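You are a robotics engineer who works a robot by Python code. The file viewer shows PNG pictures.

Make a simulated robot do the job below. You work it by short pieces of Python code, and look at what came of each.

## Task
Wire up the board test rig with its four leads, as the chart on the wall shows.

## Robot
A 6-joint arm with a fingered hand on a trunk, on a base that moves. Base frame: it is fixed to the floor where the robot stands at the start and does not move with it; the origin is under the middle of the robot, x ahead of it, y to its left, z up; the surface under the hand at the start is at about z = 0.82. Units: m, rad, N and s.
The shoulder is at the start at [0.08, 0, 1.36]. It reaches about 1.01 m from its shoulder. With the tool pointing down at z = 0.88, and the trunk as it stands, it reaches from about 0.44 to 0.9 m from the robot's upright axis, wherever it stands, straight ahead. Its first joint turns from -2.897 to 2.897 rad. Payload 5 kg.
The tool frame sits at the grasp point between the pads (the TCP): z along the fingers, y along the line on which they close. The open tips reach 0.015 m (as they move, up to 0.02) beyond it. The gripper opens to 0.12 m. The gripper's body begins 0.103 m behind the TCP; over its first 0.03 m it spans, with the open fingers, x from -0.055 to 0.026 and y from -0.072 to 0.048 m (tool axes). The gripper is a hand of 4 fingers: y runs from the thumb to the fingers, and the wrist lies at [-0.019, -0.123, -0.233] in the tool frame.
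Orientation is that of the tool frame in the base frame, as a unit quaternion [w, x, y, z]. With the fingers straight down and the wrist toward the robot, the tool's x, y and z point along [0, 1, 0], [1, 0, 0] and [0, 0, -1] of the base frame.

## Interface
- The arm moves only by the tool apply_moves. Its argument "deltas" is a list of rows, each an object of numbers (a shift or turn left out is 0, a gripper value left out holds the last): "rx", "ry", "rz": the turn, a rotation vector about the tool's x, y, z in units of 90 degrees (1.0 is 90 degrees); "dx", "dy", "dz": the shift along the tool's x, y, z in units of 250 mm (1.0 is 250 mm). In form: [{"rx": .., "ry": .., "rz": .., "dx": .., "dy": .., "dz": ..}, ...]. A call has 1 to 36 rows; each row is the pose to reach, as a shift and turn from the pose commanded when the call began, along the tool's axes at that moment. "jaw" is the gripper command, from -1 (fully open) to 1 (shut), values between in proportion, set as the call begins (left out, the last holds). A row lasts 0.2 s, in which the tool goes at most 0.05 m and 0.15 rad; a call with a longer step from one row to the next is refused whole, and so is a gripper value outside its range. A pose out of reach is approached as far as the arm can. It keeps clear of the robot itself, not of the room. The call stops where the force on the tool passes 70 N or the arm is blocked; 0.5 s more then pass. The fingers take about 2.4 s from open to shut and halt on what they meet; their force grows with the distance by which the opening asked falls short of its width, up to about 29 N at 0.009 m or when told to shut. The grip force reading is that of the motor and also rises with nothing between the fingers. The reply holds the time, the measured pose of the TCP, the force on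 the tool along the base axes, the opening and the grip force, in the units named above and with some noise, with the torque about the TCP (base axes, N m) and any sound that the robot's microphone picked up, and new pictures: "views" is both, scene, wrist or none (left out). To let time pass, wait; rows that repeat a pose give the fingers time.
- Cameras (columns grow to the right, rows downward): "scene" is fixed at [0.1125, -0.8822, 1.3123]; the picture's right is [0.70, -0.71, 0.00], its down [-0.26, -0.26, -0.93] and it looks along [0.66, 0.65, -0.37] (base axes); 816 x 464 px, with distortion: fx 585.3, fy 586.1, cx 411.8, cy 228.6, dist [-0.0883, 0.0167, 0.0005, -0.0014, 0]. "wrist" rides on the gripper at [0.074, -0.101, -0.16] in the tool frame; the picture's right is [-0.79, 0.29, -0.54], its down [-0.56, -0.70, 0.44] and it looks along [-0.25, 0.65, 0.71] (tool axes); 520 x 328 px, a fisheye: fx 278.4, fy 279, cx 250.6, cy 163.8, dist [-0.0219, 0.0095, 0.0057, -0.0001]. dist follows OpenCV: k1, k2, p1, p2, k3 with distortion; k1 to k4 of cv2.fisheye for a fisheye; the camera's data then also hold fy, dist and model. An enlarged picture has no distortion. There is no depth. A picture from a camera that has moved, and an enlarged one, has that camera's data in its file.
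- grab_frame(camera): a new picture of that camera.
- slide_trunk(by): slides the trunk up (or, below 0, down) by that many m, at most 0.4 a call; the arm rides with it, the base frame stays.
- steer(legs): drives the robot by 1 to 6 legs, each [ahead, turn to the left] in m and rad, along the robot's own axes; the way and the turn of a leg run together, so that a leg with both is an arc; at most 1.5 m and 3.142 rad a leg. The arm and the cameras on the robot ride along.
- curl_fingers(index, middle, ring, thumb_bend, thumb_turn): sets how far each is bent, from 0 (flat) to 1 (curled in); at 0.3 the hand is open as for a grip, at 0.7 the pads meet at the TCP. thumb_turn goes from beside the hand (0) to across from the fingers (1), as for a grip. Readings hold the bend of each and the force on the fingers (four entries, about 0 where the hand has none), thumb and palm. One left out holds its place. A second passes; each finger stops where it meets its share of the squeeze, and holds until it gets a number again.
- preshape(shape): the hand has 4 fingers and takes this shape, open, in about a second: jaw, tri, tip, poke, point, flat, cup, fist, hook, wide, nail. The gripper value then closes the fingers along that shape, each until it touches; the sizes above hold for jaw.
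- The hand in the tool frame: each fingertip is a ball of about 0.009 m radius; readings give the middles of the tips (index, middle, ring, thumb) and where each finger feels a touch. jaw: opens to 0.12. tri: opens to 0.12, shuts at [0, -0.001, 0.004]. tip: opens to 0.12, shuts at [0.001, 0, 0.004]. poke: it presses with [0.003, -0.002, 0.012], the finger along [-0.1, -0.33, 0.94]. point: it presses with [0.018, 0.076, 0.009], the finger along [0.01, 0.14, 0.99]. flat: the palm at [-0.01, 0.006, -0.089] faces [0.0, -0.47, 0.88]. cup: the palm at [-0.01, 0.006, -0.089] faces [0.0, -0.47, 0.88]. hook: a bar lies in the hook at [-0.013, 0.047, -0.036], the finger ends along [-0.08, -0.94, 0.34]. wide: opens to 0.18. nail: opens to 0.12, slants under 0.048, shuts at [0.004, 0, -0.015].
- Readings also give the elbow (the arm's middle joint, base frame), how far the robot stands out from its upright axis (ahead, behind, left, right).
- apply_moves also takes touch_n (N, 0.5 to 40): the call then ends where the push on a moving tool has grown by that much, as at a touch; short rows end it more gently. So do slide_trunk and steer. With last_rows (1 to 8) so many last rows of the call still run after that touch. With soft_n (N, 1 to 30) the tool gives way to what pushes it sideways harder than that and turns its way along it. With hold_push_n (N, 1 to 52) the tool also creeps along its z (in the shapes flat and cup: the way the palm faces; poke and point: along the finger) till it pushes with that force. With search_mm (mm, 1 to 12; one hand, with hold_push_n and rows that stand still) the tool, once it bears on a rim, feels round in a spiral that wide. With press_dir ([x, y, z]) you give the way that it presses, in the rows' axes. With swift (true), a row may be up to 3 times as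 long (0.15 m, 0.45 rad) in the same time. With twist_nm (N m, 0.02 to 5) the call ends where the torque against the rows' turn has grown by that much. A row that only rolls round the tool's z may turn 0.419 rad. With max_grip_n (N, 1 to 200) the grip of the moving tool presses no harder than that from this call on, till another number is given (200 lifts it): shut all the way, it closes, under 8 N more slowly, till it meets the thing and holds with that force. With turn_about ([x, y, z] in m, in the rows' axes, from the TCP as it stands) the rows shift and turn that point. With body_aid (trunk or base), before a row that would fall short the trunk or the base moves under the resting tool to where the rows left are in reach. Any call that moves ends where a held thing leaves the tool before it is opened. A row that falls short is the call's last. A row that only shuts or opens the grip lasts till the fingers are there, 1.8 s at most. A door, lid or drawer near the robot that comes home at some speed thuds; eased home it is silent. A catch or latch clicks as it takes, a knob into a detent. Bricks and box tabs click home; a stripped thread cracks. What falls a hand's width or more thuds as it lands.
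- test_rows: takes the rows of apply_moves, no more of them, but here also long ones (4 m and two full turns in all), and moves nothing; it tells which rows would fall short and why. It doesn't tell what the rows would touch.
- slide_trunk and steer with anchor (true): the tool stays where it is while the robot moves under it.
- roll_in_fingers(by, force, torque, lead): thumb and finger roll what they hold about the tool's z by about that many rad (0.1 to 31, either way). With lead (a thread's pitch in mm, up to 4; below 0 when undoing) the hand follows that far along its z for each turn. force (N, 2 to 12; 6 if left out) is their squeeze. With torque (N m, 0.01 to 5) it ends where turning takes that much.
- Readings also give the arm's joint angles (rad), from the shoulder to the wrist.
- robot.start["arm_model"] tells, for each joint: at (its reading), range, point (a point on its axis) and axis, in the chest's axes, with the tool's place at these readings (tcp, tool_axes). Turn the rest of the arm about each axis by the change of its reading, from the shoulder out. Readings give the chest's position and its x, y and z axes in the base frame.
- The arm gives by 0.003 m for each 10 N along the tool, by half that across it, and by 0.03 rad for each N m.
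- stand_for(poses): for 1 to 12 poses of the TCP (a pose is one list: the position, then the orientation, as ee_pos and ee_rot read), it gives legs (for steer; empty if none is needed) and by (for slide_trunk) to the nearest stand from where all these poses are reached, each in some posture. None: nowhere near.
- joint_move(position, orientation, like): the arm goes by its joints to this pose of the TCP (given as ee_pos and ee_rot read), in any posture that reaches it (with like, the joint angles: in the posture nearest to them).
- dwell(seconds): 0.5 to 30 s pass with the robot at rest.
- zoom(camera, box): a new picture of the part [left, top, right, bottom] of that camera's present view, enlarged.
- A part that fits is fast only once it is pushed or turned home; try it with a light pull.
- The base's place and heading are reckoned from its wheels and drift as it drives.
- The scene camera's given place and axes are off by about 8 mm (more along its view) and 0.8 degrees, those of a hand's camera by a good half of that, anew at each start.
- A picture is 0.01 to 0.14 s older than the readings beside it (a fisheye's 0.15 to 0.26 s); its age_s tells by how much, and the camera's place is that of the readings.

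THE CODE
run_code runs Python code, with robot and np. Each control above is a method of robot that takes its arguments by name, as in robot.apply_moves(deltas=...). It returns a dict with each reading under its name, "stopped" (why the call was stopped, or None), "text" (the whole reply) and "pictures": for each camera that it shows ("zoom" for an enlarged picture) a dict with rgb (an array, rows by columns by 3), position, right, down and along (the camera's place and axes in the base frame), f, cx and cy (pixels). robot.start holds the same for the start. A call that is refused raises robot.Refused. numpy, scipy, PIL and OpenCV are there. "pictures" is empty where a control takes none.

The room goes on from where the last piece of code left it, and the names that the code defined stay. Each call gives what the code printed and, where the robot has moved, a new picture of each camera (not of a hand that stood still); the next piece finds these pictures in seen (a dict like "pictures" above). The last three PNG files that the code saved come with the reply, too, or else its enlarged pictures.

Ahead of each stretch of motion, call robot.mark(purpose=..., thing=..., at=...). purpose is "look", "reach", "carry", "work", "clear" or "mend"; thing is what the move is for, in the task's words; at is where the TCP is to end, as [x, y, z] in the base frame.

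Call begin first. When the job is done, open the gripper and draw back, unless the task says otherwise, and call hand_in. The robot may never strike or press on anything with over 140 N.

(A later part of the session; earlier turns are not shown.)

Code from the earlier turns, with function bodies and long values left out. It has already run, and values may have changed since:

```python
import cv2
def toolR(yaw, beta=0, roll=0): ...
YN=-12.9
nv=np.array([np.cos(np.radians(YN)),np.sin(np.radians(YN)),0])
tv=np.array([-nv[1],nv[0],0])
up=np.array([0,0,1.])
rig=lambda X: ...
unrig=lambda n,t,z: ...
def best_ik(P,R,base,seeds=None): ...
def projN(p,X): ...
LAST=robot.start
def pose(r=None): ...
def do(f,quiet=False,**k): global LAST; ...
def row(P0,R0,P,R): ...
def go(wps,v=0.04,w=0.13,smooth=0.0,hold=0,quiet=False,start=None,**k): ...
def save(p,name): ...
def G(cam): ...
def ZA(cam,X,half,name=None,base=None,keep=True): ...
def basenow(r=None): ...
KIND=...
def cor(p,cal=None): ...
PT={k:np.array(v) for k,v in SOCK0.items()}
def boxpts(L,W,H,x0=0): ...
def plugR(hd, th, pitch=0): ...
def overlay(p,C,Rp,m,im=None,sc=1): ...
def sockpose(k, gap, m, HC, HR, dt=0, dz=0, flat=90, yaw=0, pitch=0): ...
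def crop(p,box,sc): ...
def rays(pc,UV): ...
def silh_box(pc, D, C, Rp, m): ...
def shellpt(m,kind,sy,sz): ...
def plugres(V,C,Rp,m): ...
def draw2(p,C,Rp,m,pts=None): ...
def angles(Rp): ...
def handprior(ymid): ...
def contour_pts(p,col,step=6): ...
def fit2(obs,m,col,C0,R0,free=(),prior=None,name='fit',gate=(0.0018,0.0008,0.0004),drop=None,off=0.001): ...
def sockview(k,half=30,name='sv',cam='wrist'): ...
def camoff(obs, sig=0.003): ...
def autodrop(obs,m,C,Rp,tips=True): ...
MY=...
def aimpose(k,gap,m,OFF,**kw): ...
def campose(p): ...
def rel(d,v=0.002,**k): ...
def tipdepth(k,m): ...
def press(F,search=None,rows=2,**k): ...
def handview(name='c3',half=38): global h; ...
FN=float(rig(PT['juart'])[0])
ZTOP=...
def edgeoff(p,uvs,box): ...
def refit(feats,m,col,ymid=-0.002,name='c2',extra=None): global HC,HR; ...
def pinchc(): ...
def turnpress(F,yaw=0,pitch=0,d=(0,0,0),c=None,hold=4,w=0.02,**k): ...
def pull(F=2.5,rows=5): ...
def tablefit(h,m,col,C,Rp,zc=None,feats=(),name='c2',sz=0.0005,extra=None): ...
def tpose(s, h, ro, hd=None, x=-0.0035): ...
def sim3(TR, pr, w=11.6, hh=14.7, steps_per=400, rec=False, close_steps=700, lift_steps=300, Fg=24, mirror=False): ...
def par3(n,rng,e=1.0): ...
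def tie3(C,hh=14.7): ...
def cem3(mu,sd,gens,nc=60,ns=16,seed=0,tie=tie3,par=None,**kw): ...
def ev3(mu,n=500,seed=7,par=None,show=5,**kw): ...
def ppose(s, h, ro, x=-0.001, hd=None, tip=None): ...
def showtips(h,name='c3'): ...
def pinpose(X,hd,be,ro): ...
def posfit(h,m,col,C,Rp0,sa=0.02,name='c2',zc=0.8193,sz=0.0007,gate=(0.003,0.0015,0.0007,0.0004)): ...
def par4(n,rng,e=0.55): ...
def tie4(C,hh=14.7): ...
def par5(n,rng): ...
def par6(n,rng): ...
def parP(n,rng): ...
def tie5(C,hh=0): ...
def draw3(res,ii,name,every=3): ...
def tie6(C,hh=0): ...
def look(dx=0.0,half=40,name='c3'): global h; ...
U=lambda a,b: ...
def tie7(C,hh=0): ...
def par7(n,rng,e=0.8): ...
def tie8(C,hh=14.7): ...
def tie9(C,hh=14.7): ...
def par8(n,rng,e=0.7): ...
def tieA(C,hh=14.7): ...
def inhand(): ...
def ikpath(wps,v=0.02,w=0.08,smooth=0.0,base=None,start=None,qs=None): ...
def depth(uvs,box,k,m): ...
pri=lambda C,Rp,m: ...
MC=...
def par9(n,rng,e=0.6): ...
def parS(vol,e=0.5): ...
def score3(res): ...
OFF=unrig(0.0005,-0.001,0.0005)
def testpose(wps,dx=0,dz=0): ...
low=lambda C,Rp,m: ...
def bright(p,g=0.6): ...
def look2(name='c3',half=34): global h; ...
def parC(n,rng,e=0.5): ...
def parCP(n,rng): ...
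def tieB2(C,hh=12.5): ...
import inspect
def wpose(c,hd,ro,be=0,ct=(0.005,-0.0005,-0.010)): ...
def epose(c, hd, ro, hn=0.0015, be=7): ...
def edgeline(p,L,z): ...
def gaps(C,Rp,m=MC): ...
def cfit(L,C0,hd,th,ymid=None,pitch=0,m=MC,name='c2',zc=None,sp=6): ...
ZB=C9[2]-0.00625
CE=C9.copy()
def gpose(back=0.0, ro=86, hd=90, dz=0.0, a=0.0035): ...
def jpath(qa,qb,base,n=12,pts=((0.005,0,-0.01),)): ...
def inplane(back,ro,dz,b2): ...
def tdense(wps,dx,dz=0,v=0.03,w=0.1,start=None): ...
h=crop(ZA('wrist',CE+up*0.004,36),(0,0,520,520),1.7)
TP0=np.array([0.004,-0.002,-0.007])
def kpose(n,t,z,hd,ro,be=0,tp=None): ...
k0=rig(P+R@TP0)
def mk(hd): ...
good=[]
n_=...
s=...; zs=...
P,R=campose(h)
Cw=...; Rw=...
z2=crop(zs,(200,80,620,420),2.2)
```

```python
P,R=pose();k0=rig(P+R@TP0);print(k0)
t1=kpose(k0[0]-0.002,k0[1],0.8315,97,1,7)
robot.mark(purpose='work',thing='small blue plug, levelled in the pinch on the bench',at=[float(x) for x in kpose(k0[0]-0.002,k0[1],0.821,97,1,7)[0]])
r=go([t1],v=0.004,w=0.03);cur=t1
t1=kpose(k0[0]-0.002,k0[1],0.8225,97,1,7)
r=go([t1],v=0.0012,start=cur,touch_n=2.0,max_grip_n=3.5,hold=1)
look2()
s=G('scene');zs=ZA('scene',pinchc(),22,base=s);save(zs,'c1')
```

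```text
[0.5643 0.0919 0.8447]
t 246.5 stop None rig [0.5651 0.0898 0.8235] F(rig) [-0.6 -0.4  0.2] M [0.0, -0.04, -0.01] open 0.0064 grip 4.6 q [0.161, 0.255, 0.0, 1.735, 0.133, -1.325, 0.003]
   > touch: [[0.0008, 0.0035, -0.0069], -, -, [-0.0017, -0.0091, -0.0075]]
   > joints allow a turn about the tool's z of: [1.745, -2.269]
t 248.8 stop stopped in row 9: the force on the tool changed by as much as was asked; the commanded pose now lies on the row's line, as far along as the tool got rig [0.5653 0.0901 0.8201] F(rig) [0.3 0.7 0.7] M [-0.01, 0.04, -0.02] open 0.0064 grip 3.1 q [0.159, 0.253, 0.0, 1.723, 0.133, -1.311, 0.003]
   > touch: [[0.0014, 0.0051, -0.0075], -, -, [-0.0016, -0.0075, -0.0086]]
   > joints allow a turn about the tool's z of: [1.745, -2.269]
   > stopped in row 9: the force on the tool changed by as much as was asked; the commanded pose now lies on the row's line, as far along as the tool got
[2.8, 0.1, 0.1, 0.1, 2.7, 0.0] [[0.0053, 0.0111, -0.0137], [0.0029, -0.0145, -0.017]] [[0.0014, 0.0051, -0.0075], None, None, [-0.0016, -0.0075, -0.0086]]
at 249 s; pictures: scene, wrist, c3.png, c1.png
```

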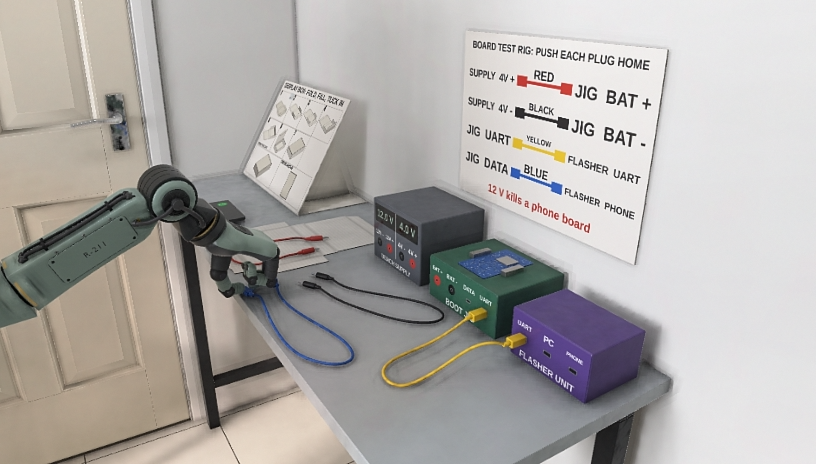

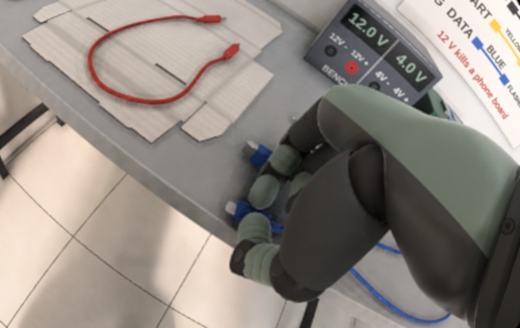

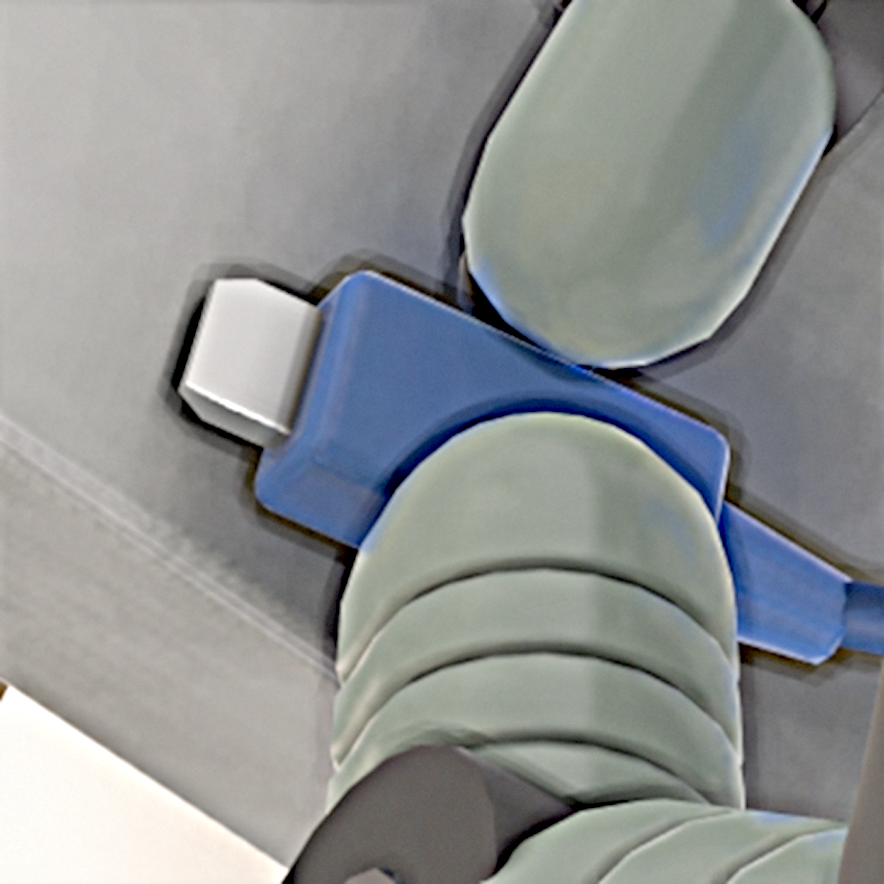

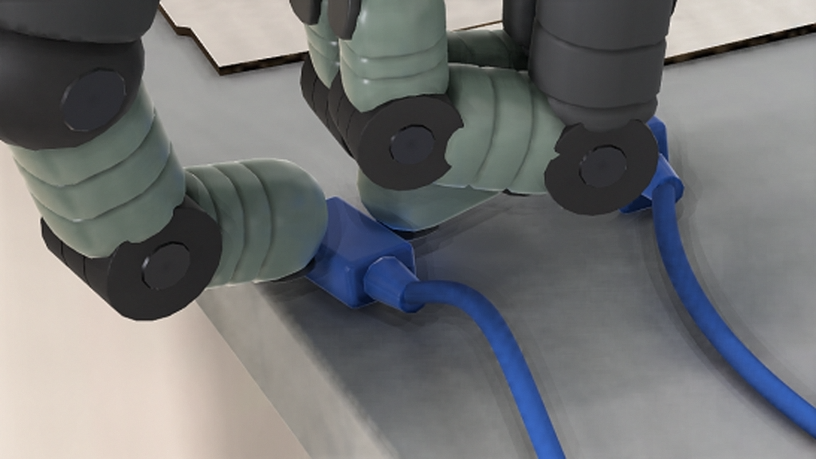

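```python
def pressdown(F,rows=5,**k):
    P,R=pose();r=do(robot.apply_moves,deltas=[{}]*rows,hold_push_n=F,press_dir=[float(x) for x in -R.T@up],**k)
    print('moved',((rig(pose()[0])-rig(P))*1000).round(1));return r
r=pressdown(5,6,max_grip_n=2)
look2()
s=G('scene');zs=ZA('scene',pinchc(),22,base=s);save(zs,'c1')
```

```text
t 250.3 stop None rig [0.5654 0.0901 0.818 ] F(rig) [-0.7 -0.5  4.7] M [-0.01, 0.02, 0.0] open 0.0078 grip 2.0 q [0.159, 0.25, 0.0, 1.721, 0.133, -1.304, 0.002]
   > mean force: [0.25, 0.6, 3.7]
   > touch: [[0.0006, 0.0044, -0.0096], -, -, [0.0017, -0.0084, -0.0112]]
   > joints allow a turn about the tool's z of: [1.745, -2.269]
moved [ 0.1  0.  -2.1]
[3.1, 0.0, 0.1, 0.0, 4.7, 0.1] [[0.0052, 0.0117, -0.015], [0.0029, -0.0145, -0.017]] [[0.0006, 0.0044, -0.0096], None, None, [0.0017, -0.0084, -0.0112]]
at 250 s; pictures: scene, wrist, c3.png, c1.png
```

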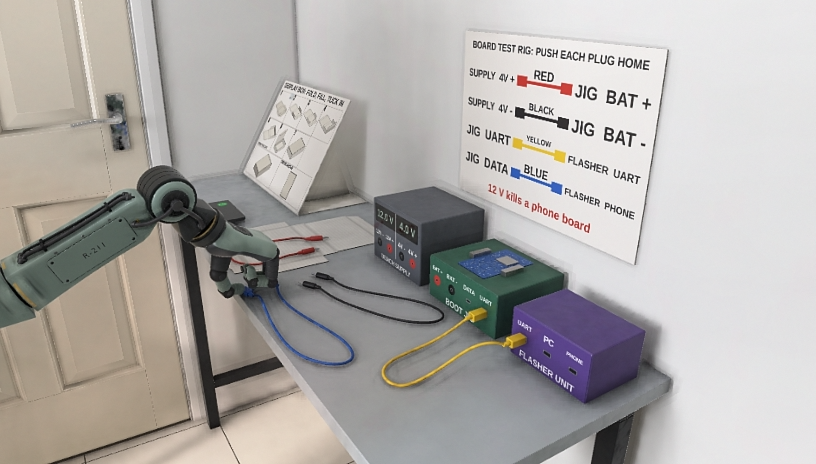

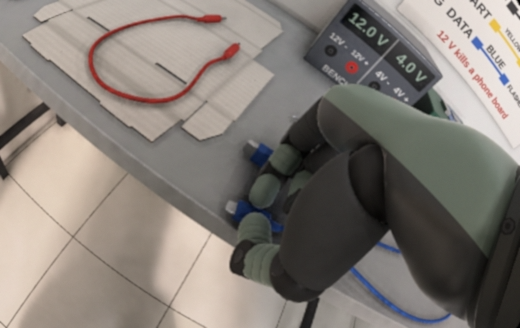

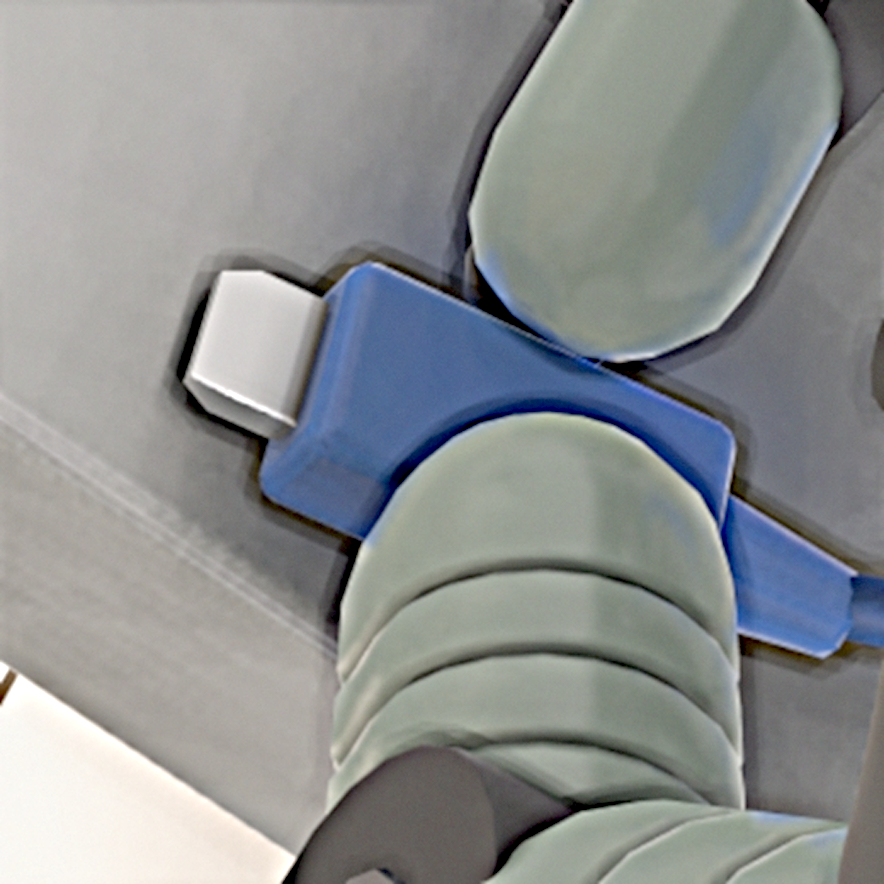

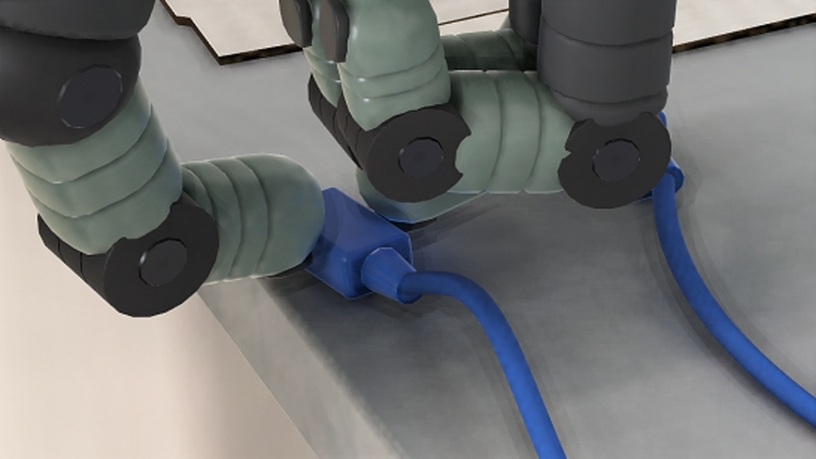

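```python
P,R=pose();d=-R[:,1]*0.0015;d[2]=0
pl=[(P,R)]*2+[(P+d*u,R) for u in (0.33,0.66,1,1,1,1)]
r=do(robot.apply_moves,deltas=[row(P,R,p_,R_) for p_,R_ in pl],jaw=0.82,hold_push_n=4,press_dir=[float(x) for x in -R.T@up],max_grip_n=3)
print('moved',((rig(pose()[0])-rig(P))*1000).round(1))
look2()
s=G('scene');zs=ZA('scene',pinchc(),22,base=s);save(zs,'c1')
```

```text
t 252.1 stop None rig [0.5631 0.0889 0.8128] F(rig) [-0.5 -0.   3.4] M [0.01, 0.0, -0.01] open 0.0109 grip 0.1 q [0.159, 0.243, 0.0, 1.716, 0.133, -1.293, 0.0]
   > mean force: [-0.16, 0.16, 1.19]
   > touch: [[0.0039, 0.0101, -0.0098], -, -, [0.0021, -0.0076, -0.0134]]
   > joints allow a turn about the tool's z of: [1.92, -2.269]
moved [-2.3 -1.1 -5.2]
[1.6, 0.0, 0.0, 0.0, 2.2, 0.1] [[0.0058, 0.0122, -0.0149], [0.0027, -0.0158, -0.0168]] [[0.0039, 0.0101, -0.0098], None, None, [0.0021, -0.0076, -0.0134]]
at 252 s; pictures: scene, wrist, c3.png, c1.png
```

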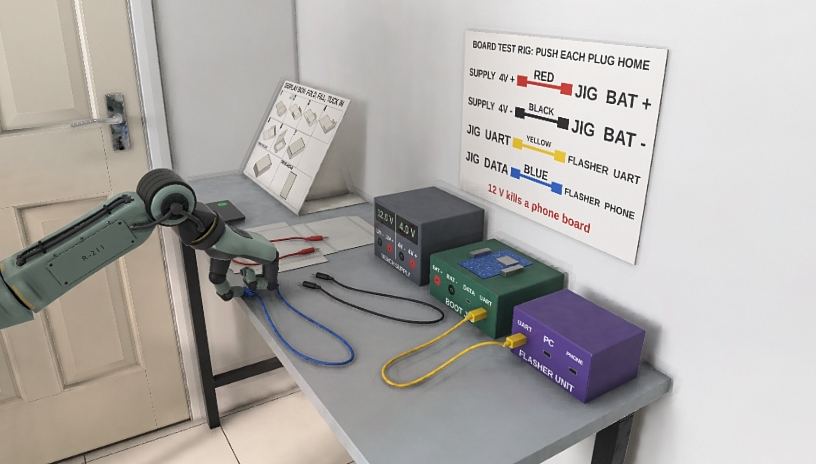

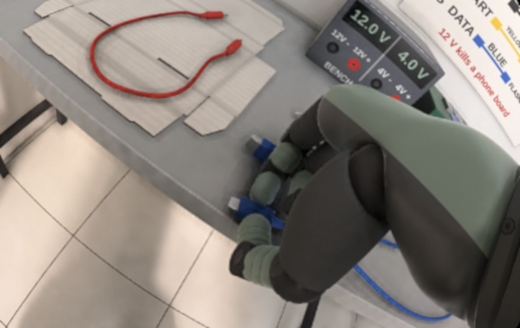

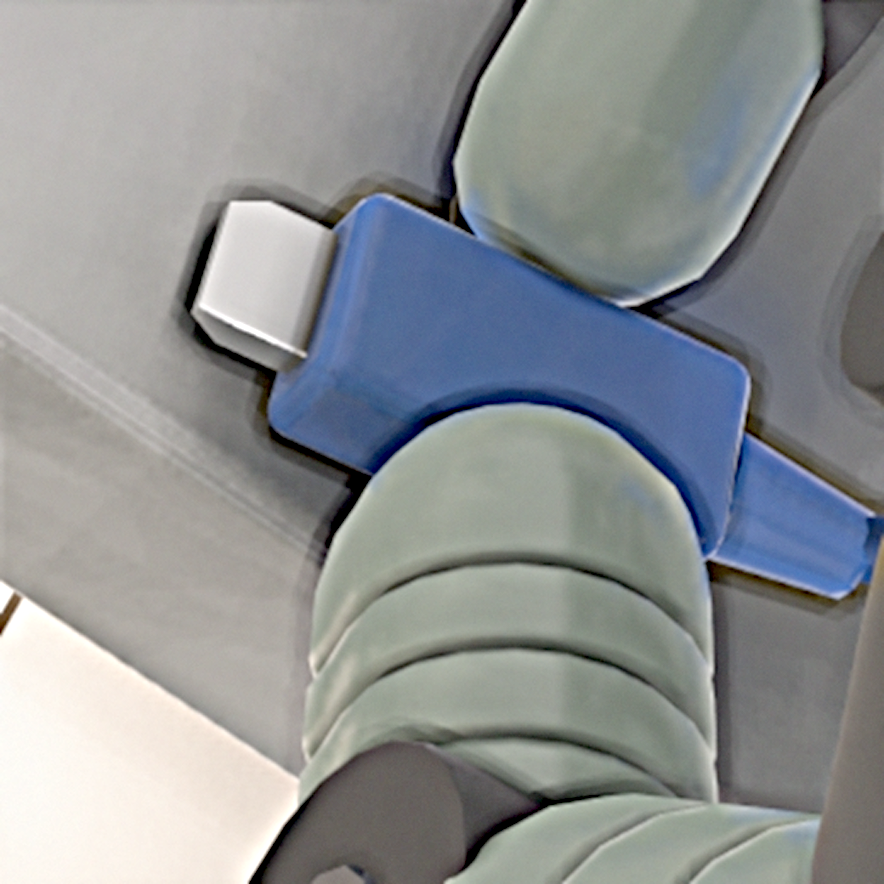

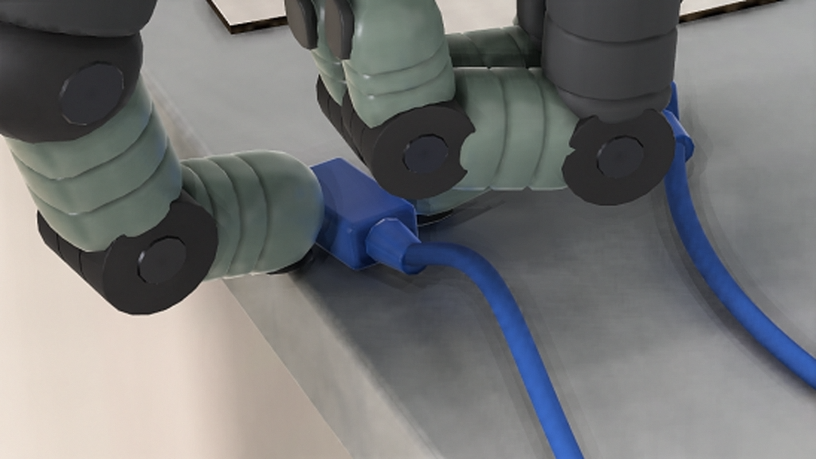

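```python
r=do(robot.apply_moves,deltas=[{}]*2,jaw=1,max_grip_n=6)
robot.mark(purpose='carry',thing='small blue plug',at=[float(x) for x in pose()[0]+up*0.03])
r=rel(up*0.03,v=0.006,hold=2,max_grip_n=14)
look2()
s=G('scene');zs=ZA('scene',pinchc(),22,base=s);save(zs,'c1')
```

```text
t 253.0 stop None rig [0.5629 0.089  0.8126] F(rig) [-0.2 -0.7  2.6] M [-0.01, -0.04, 0.01] open 0.0101 grip 6.4 q [0.159, 0.243, 0.0, 1.716, 0.133, -1.293, 0.0]
   > mean force: [-0.05, -0.06, 2.67]
   > touch: [[0.0031, 0.0062, -0.0122], -, -, [0.0019, -0.0081, -0.0133]]
   > joints allow a turn about the tool's z of: [1.92, -2.269]
t 255.0 stop None rig [0.5637 0.0896 0.8417] F(rig) [ 0.5 -0.1  0.6] M [0.0, -0.01, -0.01] open 0.0081 grip 13.9 q [0.159, 0.265, 0.0, 1.775, 0.131, -1.374, 0.01]
   > mean force: [0.19, 0.32, -0.46]
   > touch: [[0.0025, 0.0058, -0.0114], -, -, [0.0009, -0.0071, -0.0134]]
   > joints allow a turn about the tool's z of: [1.571, -2.443]
[11.6, 0.1, 0.0, 0.0, 11.6, 0.0] [[0.0058, 0.0122, -0.0149], [0.003, -0.0142, -0.0172]] [[0.0025, 0.0058, -0.0114], None, None, [0.0009, -0.0071, -0.0134]]
at 255 s; pictures: scene, wrist, c3.png, c1.png
```

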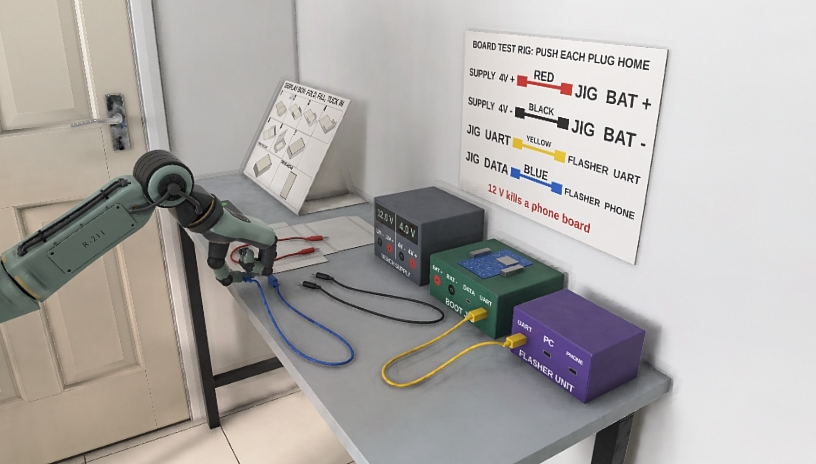

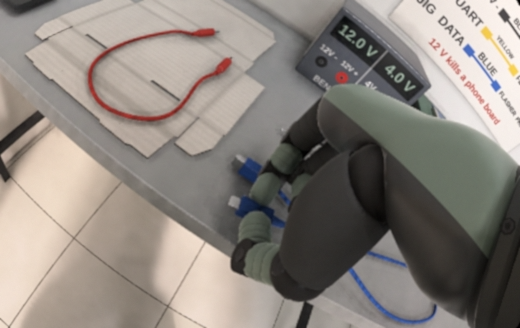

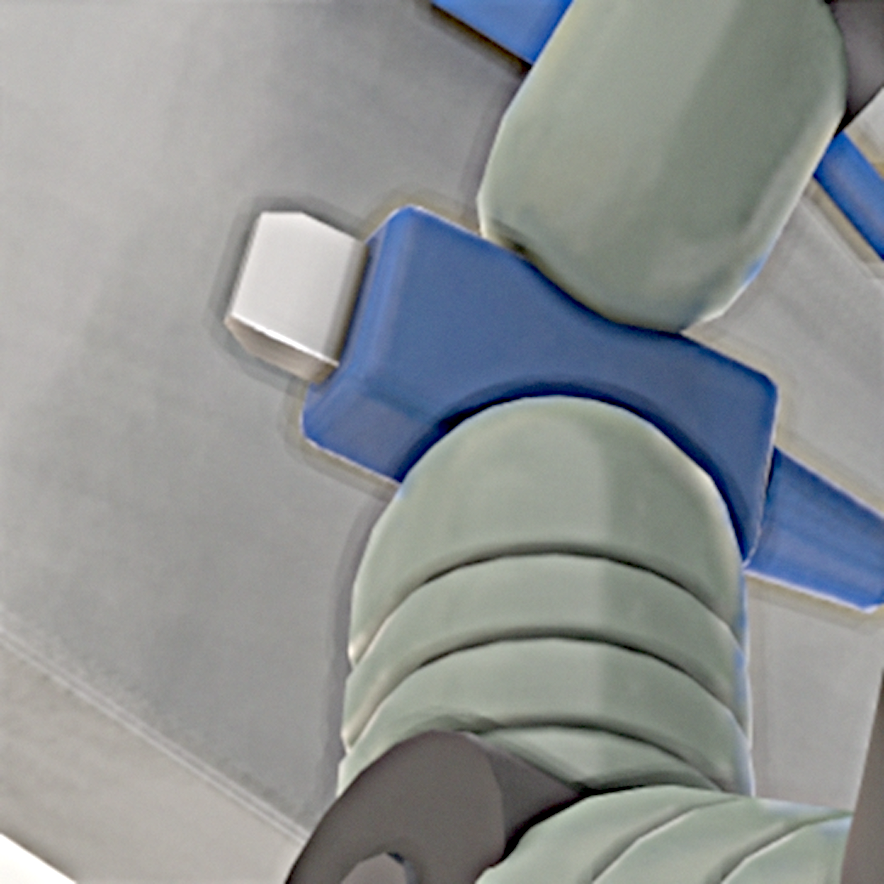

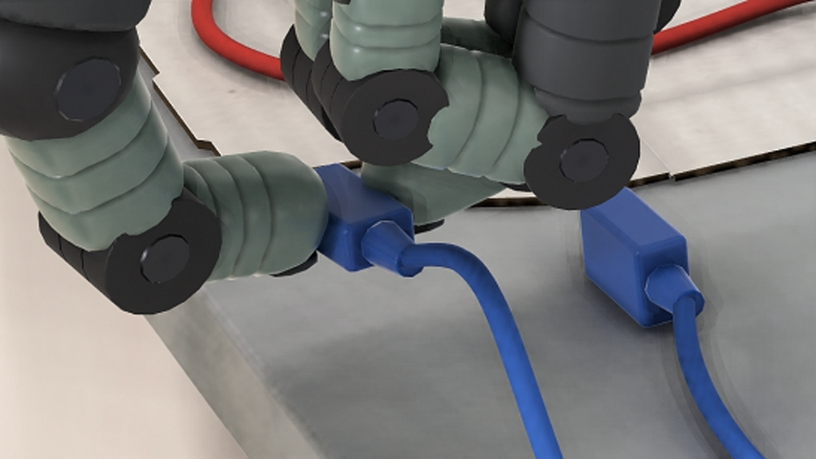

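```python
P,R=campose(h)
Cw,Rw=cfit([((1,1,-1),(409,204)),((1,-1,-1),(366,386)),((1,-1,1),(300,433)),((-1,1,-1),(780,380)),((-1,-1,-1),(748,569))],P+R@[0.002,-0.001,-0.011],YN+105,-88,pitch=0,sp=20,ymid=-0.0007)
HC,HR=R.T@(Cw-P),R.T@Rw;inhand();gaps(Cw,Rw)
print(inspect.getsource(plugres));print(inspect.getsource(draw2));print(KIND)
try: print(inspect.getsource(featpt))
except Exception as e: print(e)
```

```text
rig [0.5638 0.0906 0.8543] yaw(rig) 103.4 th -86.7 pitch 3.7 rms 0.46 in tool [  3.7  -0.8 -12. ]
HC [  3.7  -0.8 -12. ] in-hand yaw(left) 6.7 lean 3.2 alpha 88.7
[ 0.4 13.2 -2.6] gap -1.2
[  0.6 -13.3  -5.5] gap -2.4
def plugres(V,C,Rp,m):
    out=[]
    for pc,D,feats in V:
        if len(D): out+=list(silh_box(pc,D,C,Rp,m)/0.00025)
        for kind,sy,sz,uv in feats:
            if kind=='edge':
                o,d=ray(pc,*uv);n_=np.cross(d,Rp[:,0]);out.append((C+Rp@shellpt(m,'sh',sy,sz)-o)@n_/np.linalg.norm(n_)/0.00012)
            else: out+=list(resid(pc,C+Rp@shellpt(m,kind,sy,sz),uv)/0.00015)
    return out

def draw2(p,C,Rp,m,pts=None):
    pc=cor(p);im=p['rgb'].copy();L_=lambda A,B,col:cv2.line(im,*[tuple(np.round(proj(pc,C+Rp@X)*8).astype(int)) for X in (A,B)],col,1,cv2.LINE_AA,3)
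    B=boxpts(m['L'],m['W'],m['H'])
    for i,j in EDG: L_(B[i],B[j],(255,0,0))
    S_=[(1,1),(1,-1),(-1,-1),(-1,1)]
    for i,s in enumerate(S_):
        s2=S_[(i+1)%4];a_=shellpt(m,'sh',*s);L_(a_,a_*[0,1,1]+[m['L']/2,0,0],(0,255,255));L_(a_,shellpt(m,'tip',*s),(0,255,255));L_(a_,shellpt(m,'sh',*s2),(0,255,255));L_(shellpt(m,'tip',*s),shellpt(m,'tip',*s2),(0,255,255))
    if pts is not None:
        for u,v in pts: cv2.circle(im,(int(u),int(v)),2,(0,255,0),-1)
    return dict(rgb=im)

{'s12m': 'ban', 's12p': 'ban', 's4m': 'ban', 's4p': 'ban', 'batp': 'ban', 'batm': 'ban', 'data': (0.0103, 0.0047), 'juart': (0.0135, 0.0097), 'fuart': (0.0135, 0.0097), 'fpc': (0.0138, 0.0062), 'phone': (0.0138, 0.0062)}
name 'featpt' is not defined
at 255 s; pictures: c2.png
```

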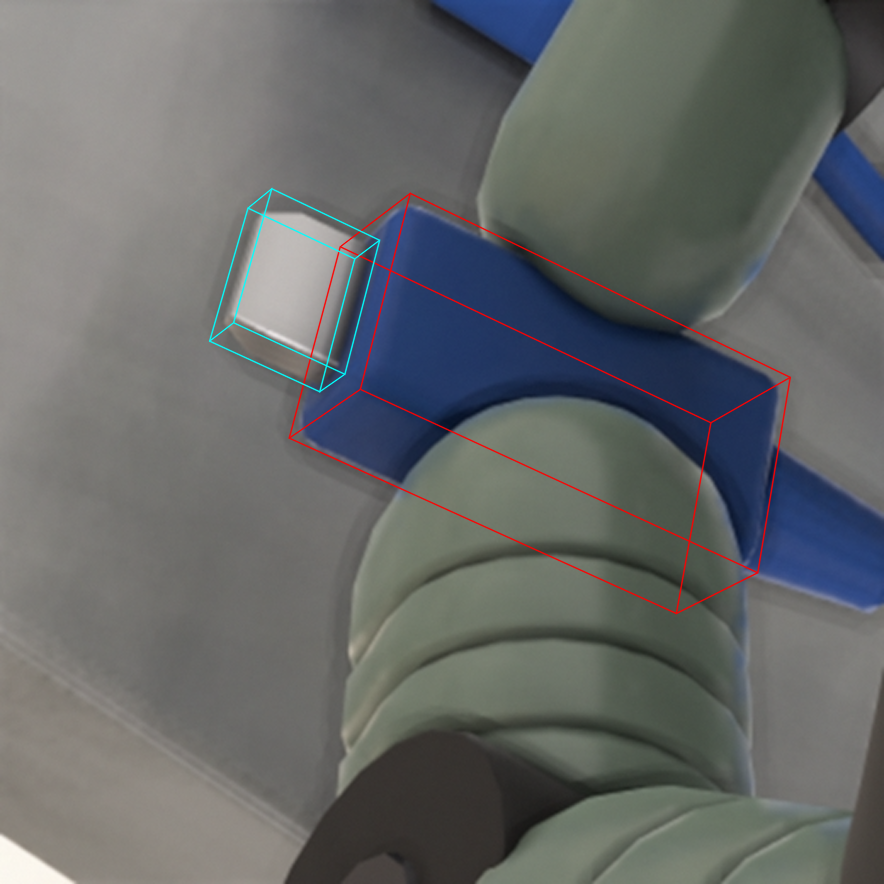

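```python
MC.update(sW=0.0082,sH=0.0027,sL=0.0068,sS=0.0046,cW=0.0005,cH=0.0009)
b=basenow()
for bx in (-0.05,0.0,0.03,0.06,0.09,0.12):
    b2=(bx,b[1],b[2],b[3]);out=[]
    for gap,pit,fl in ((0.03,8,-83),(-0.007,0,-83)):
        Pt,Rt=aimpose('data',gap,MC,np.zeros(3),flat=fl,pitch=pit);q,e=best_ik(Pt,Rt,b2);out.append((q.round(2),round(e,4)))
    print(bx,out)
print(OFF)
```

```text
-0.05 [(array([ 0.31,  1.1 ,  0.  ,  0.21, -0.78, -1.23,  1.92]), np.float64(0.0107)), (array([ 0.31,  1.13,  0.  ,  0.21, -0.75, -1.26,  1.81]), np.float64(0.0564))]
0.0 [(array([ 0.33,  0.82,  0.  ,  0.79, -0.73, -1.45,  1.7 ]), np.float64(0.0)), (array([ 0.32,  1.12,  0.  ,  0.21, -0.76, -1.31,  1.8 ]), np.float64(0.0211))]
0.03 [(array([ 0.34,  0.71,  0.  ,  1.  , -0.72, -1.52,  1.62]), np.float64(0.0)), (array([ 0.33,  1.11,  0.  ,  0.21, -0.76, -1.34,  1.8 ]), np.float64(0.0003))]
0.06 [(array([ 0.36,  0.62,  0.  ,  1.16, -0.72, -1.56,  1.56]), np.float64(0.0)), (array([ 0.34,  0.86,  0.  ,  0.74, -0.74, -1.53,  1.6 ]), np.float64(0.0))]
0.09 [(array([ 0.37,  0.54,  0.  ,  1.3 , -0.72, -1.6 ,  1.5 ]), np.float64(0.0)), (array([ 0.36,  0.74,  0.  ,  0.96, -0.74, -1.6 ,  1.51]), np.float64(0.0))]
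0.12 [(array([ 0.39,  0.47,  0.  ,  1.42, -0.71, -1.62,  1.46]), np.float64(0.0)), (array([ 0.38,  0.65,  0.  ,  1.13, -0.74, -1.65,  1.45]), np.float64(0.0))]
[ 0.0003 -0.0011  0.0005]
at 255 s; pictures: none, as the robot has not moved
```

```python
Pt,Rt=aimpose('data',0.03,MC,OFF,flat=-84,pitch=8)
robot.mark(purpose='carry',thing='small blue plug to JIG DATA',at=[float(x) for x in Pt])
r=do(robot.steer,legs=[[0.175,0]],anchor=True);print(basenow())
P,R=pose();hd_t=np.degrees(np.arctan2(Rt[1,0],Rt[0,0]))-YN;print(hd_t,rig(Pt))
w1=[kpose(0.60,0.04,0.895,80,2,7),kpose(0.68,-0.10,0.90,35,4,9),(Pt-nv*0.03+up*0.015,Rt),(Pt,Rt)]
e,Q=ikpath(w1,v=0.03,w=0.12,smooth=0.8);print(tdense(w1,0,v=0.03,w=0.12))
```

```text
t 259.1 stop None rig [0.5655 0.0886 0.842 ] F(rig) [ 1.1 -0.3 -1. ] M [0.0, 0.0, -0.01] open 0.0081 grip 14.4 q [0.253, -0.136, 0.0, 2.257, 0.187, -1.468, -0.058]
   > touch: [[0.0029, 0.0066, -0.0112], -, -, [0.0009, -0.0069, -0.0133]]
(0.0751, 0.0007, np.float64(0.001299999267667409), 1.3326)
-6.527401318468945 [ 0.7879 -0.1924  0.8416]
rows 18 maxerr 0.0000 qmin [ 0.27 -0.12  0.    1.24 -0.7  -1.65 -0.02] qmax [ 0.37  0.58  0.    2.29  0.16 -1.48  1.52] maxstep 0.14 elbow low z,n [0.924 0.154]
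(18, 'every row is in reach')
at 259 s; pictures: scene, wrist
```

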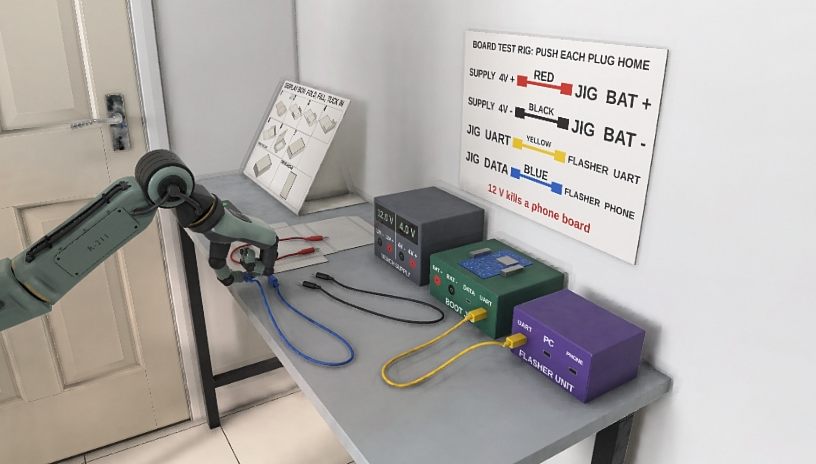

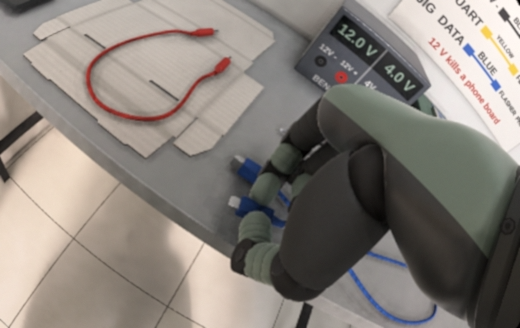

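```python
r=go(w1,v=0.03,w=0.12,smooth=0.8,hold=2);cur=w1[-1]
handview('c3',34)
sv=sockview('data',30,'c2')
```

```text
t 263.4 stop None rig [ 0.7863 -0.1902  0.8411] F(rig) [-0.3  0.3  0.4] M [0.01, -0.01, 0.0] open 0.0081 grip 13.3 q [0.368, 0.578, 0.0, 1.241, -0.698, -1.592, 1.524]
   > mean force: [0.43, -0.39, -0.23]
   > touch: [[0.0017, 0.0052, -0.0106], -, -, [0.0014, -0.0071, -0.0128]]
   > joints allow a turn about the tool's z of: [1.047, -3.316]
at 263 s; pictures: scene, wrist, c3.png, c2.png
```

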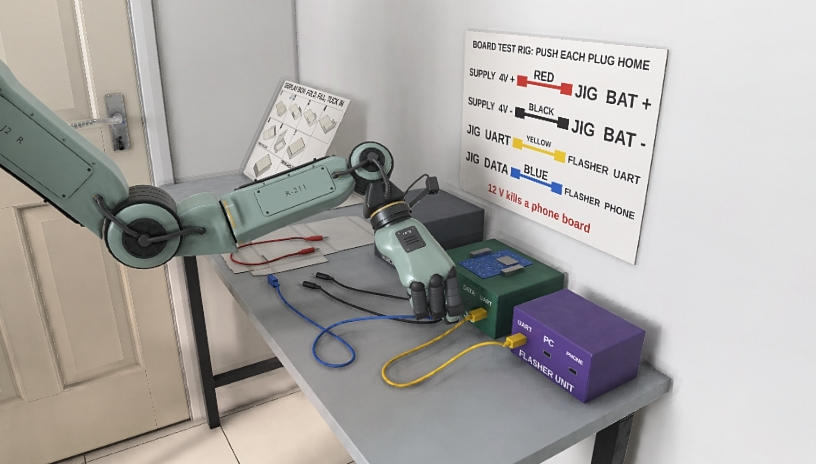

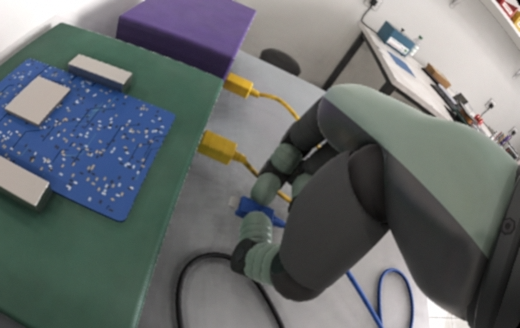

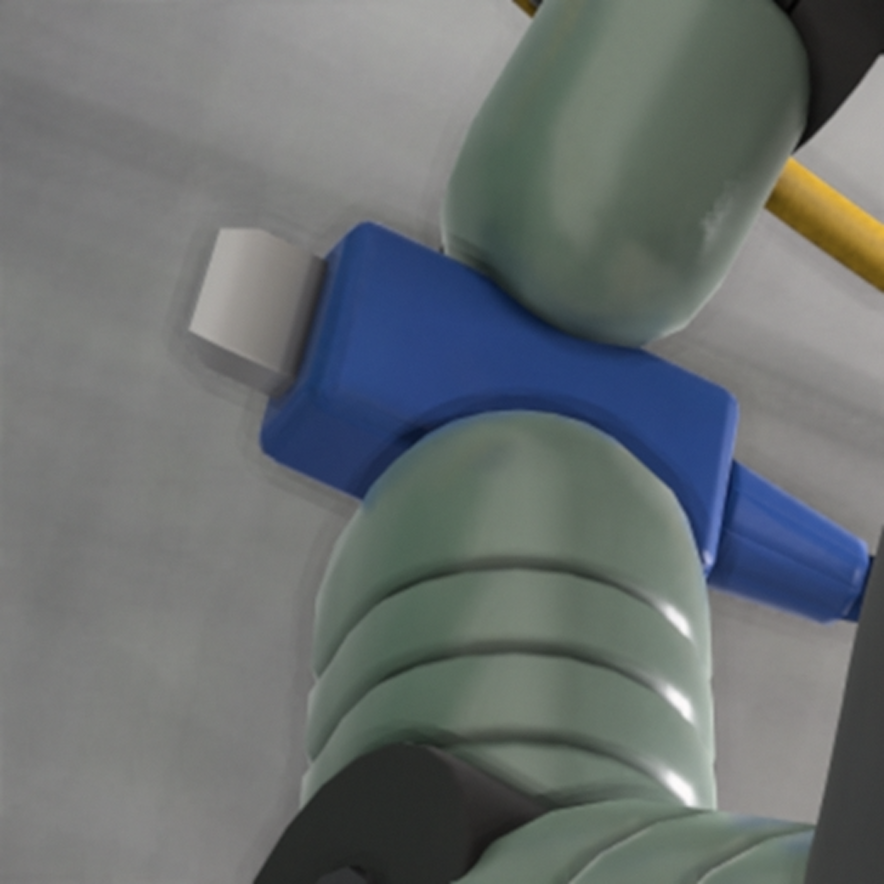

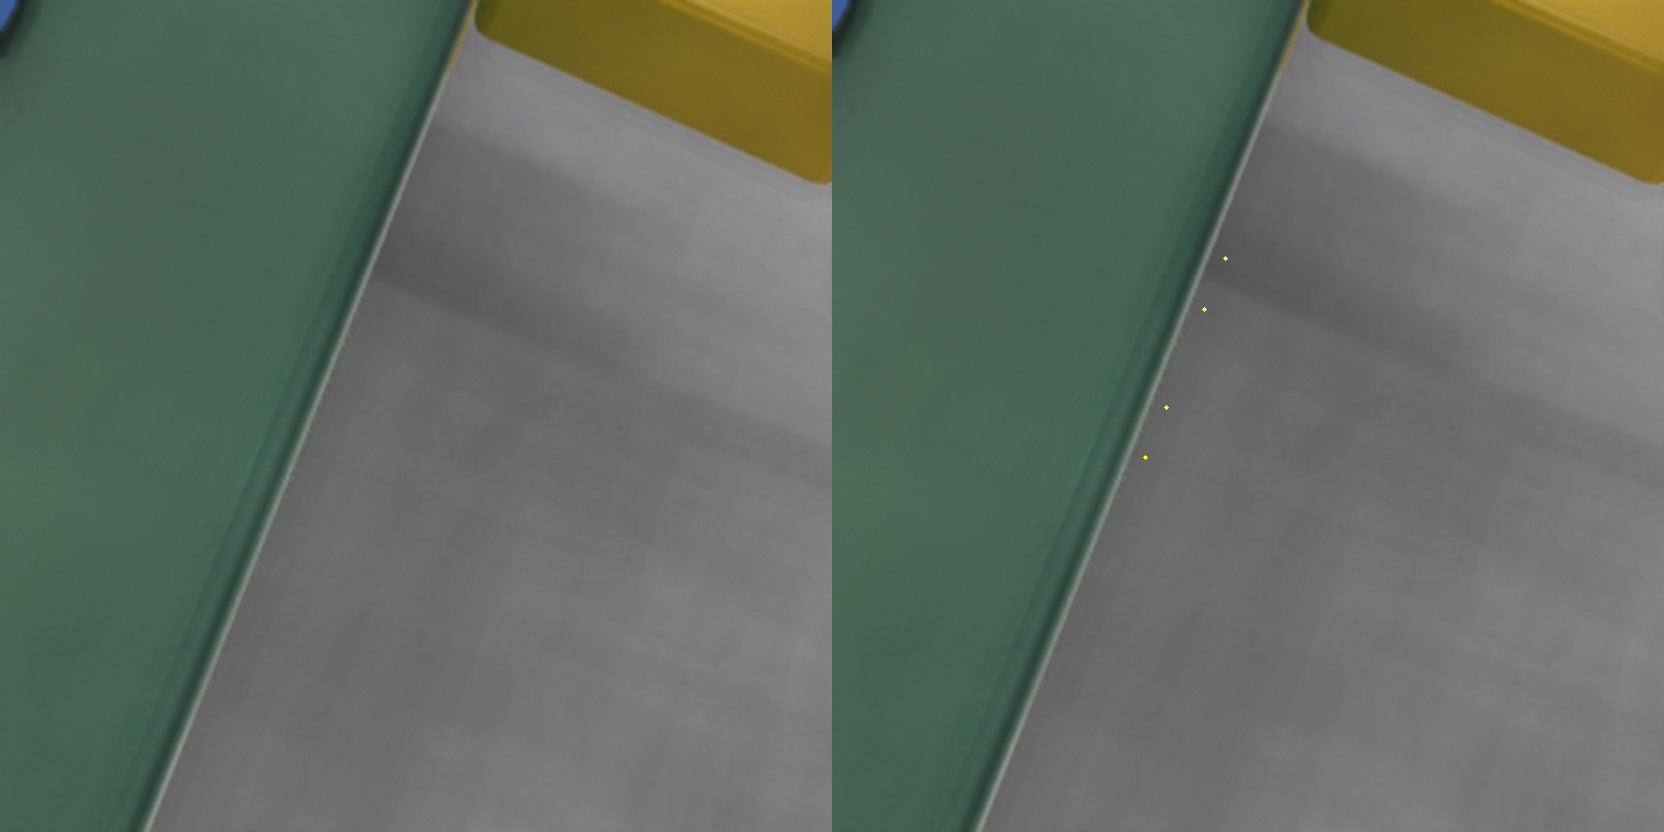

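```python
s=G('scene');zs=ZA('scene',PT['data']-nv*0.02,22,base=s);z2=crop(zs,(150,30,700,430),1.8)
P,R=campose(h)
Cw,Rw=cfit([((1,1,-1),(365,221)),((1,-1,-1),(324,402)),((1,-1,1),(259,446)),((-1,1,-1),(741,398)),((-1,-1,-1),(707,583))],P+R@HC,YN,-84,pitch=8,sp=20,ymid=-0.0007)
HC,HR=R.T@(Cw-P),R.T@Rw;inhand()
im=draw2(z2,Cw,Rw,MC)['rgb'];pc=cor(z2)
w_,h_=np.array(KIND['data'])/2
for u,v in projN(pc,np.array([PT['data']+tv*w_*i+up*h_*j for i,j in((1,1),(1,-1),(-1,-1),(-1,1))])): cv2.circle(im,(int(round(u)),int(round(v))),2,(255,255,0),-1)
save(dict(rgb=im),'c1')
CY=PT['juart']-nv*(0.0264-MY['L']/2);RY=plugR(YN,90)
hy=crop(ZA('wrist',CY,30),(0,0,520,520),1.7);save(draw2(hy,CY,RY,MY),'c3')
```

```text
rig [ 0.7883 -0.1908  0.8521] yaw(rig) -0.9 th -84.4 pitch 7.1 rms 0.48 in tool [  3.6  -0.8 -11.6]
HC [  3.6  -0.8 -11.6] in-hand yaw(left) 6.2 lean 4.1 alpha 88.8
at 263 s; pictures: c2.png, c1.png, c3.png
```

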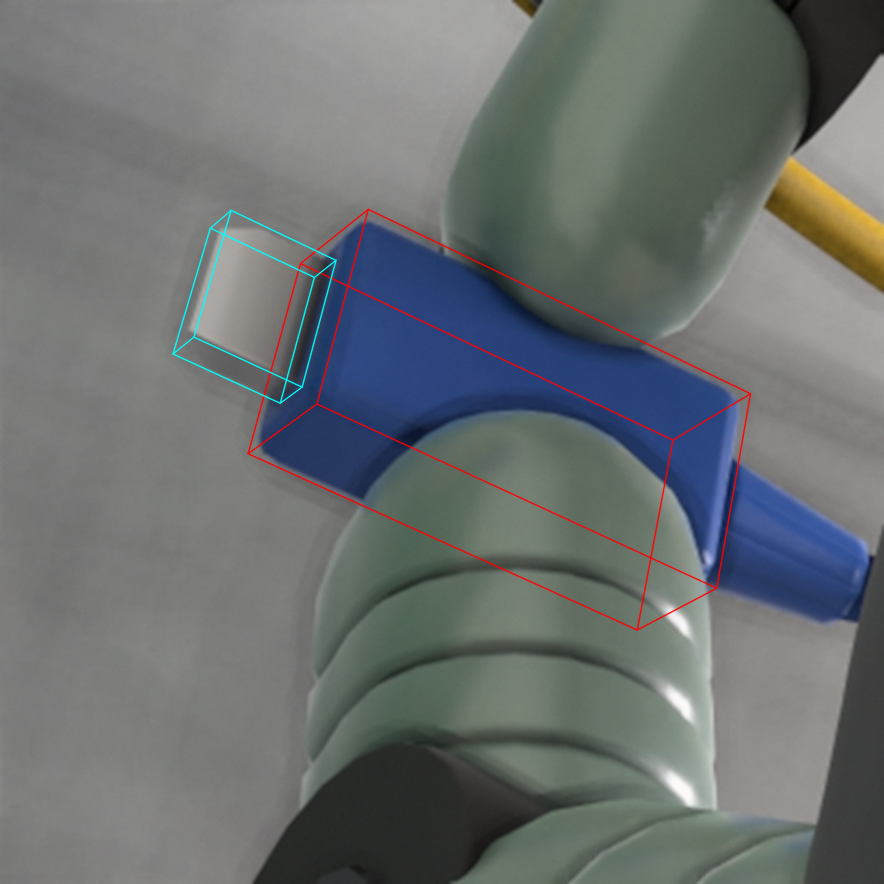

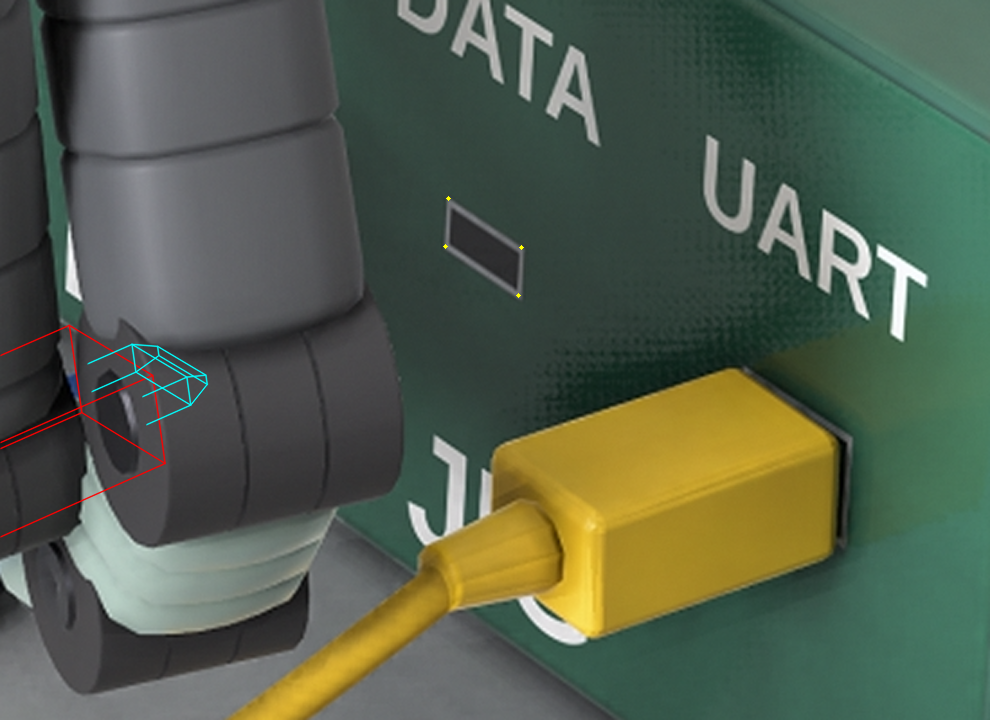

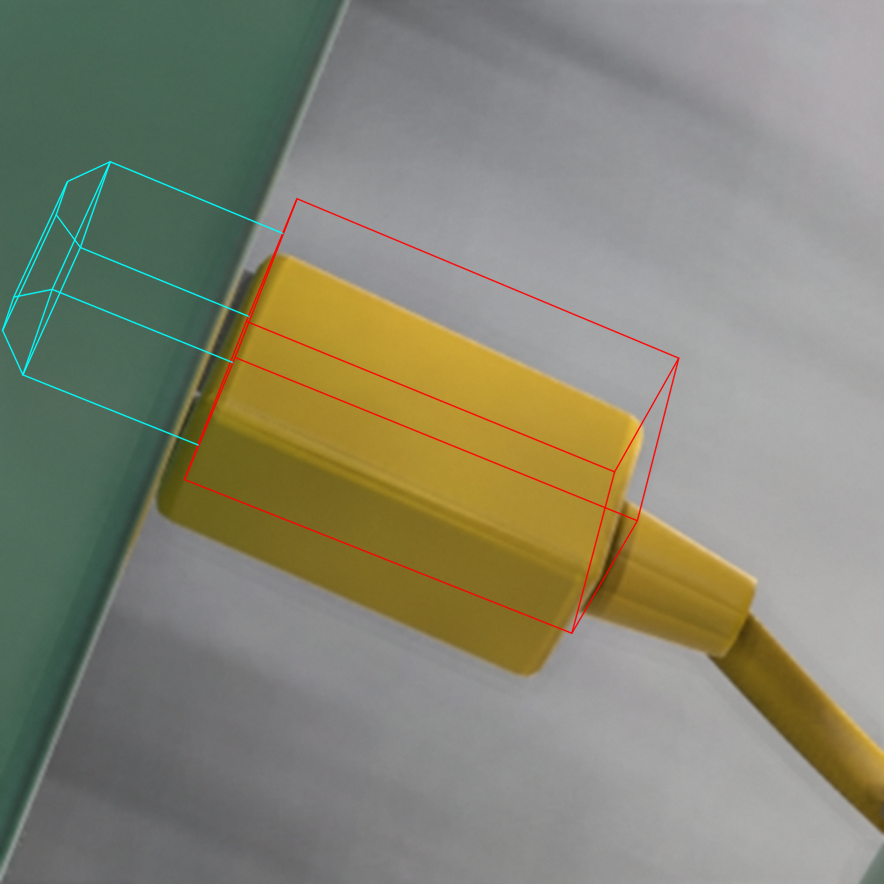

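```python
print({k:rig(v).round(4).tolist() for k,v in PT.items()},ZTOP,FN)
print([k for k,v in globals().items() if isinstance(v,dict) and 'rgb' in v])
w=G('wrist');save(crop(w,(0,0,300,328),2.8),'c2');save(crop(s,(400,200,660,410),3.6),'c1')
```

```text
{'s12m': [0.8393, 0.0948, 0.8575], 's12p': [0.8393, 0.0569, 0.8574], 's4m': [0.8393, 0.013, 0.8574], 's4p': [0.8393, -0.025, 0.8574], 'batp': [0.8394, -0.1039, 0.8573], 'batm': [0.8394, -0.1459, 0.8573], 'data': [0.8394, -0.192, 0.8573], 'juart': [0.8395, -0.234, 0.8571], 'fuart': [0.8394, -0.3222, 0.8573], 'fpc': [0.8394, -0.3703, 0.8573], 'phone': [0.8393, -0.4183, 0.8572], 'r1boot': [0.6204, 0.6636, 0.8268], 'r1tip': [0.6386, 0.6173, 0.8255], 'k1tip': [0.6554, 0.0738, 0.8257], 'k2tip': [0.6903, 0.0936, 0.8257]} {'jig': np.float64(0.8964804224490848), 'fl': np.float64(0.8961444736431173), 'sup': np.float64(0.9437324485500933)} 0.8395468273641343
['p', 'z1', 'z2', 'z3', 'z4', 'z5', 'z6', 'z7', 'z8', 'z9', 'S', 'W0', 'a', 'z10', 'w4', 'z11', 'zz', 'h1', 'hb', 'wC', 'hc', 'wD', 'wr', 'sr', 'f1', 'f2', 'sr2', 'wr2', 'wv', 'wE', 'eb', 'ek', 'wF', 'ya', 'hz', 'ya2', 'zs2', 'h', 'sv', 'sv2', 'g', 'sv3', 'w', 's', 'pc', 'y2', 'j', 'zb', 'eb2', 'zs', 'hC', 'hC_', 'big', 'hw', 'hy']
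at 263 s; pictures: c2.png, c1.png
```

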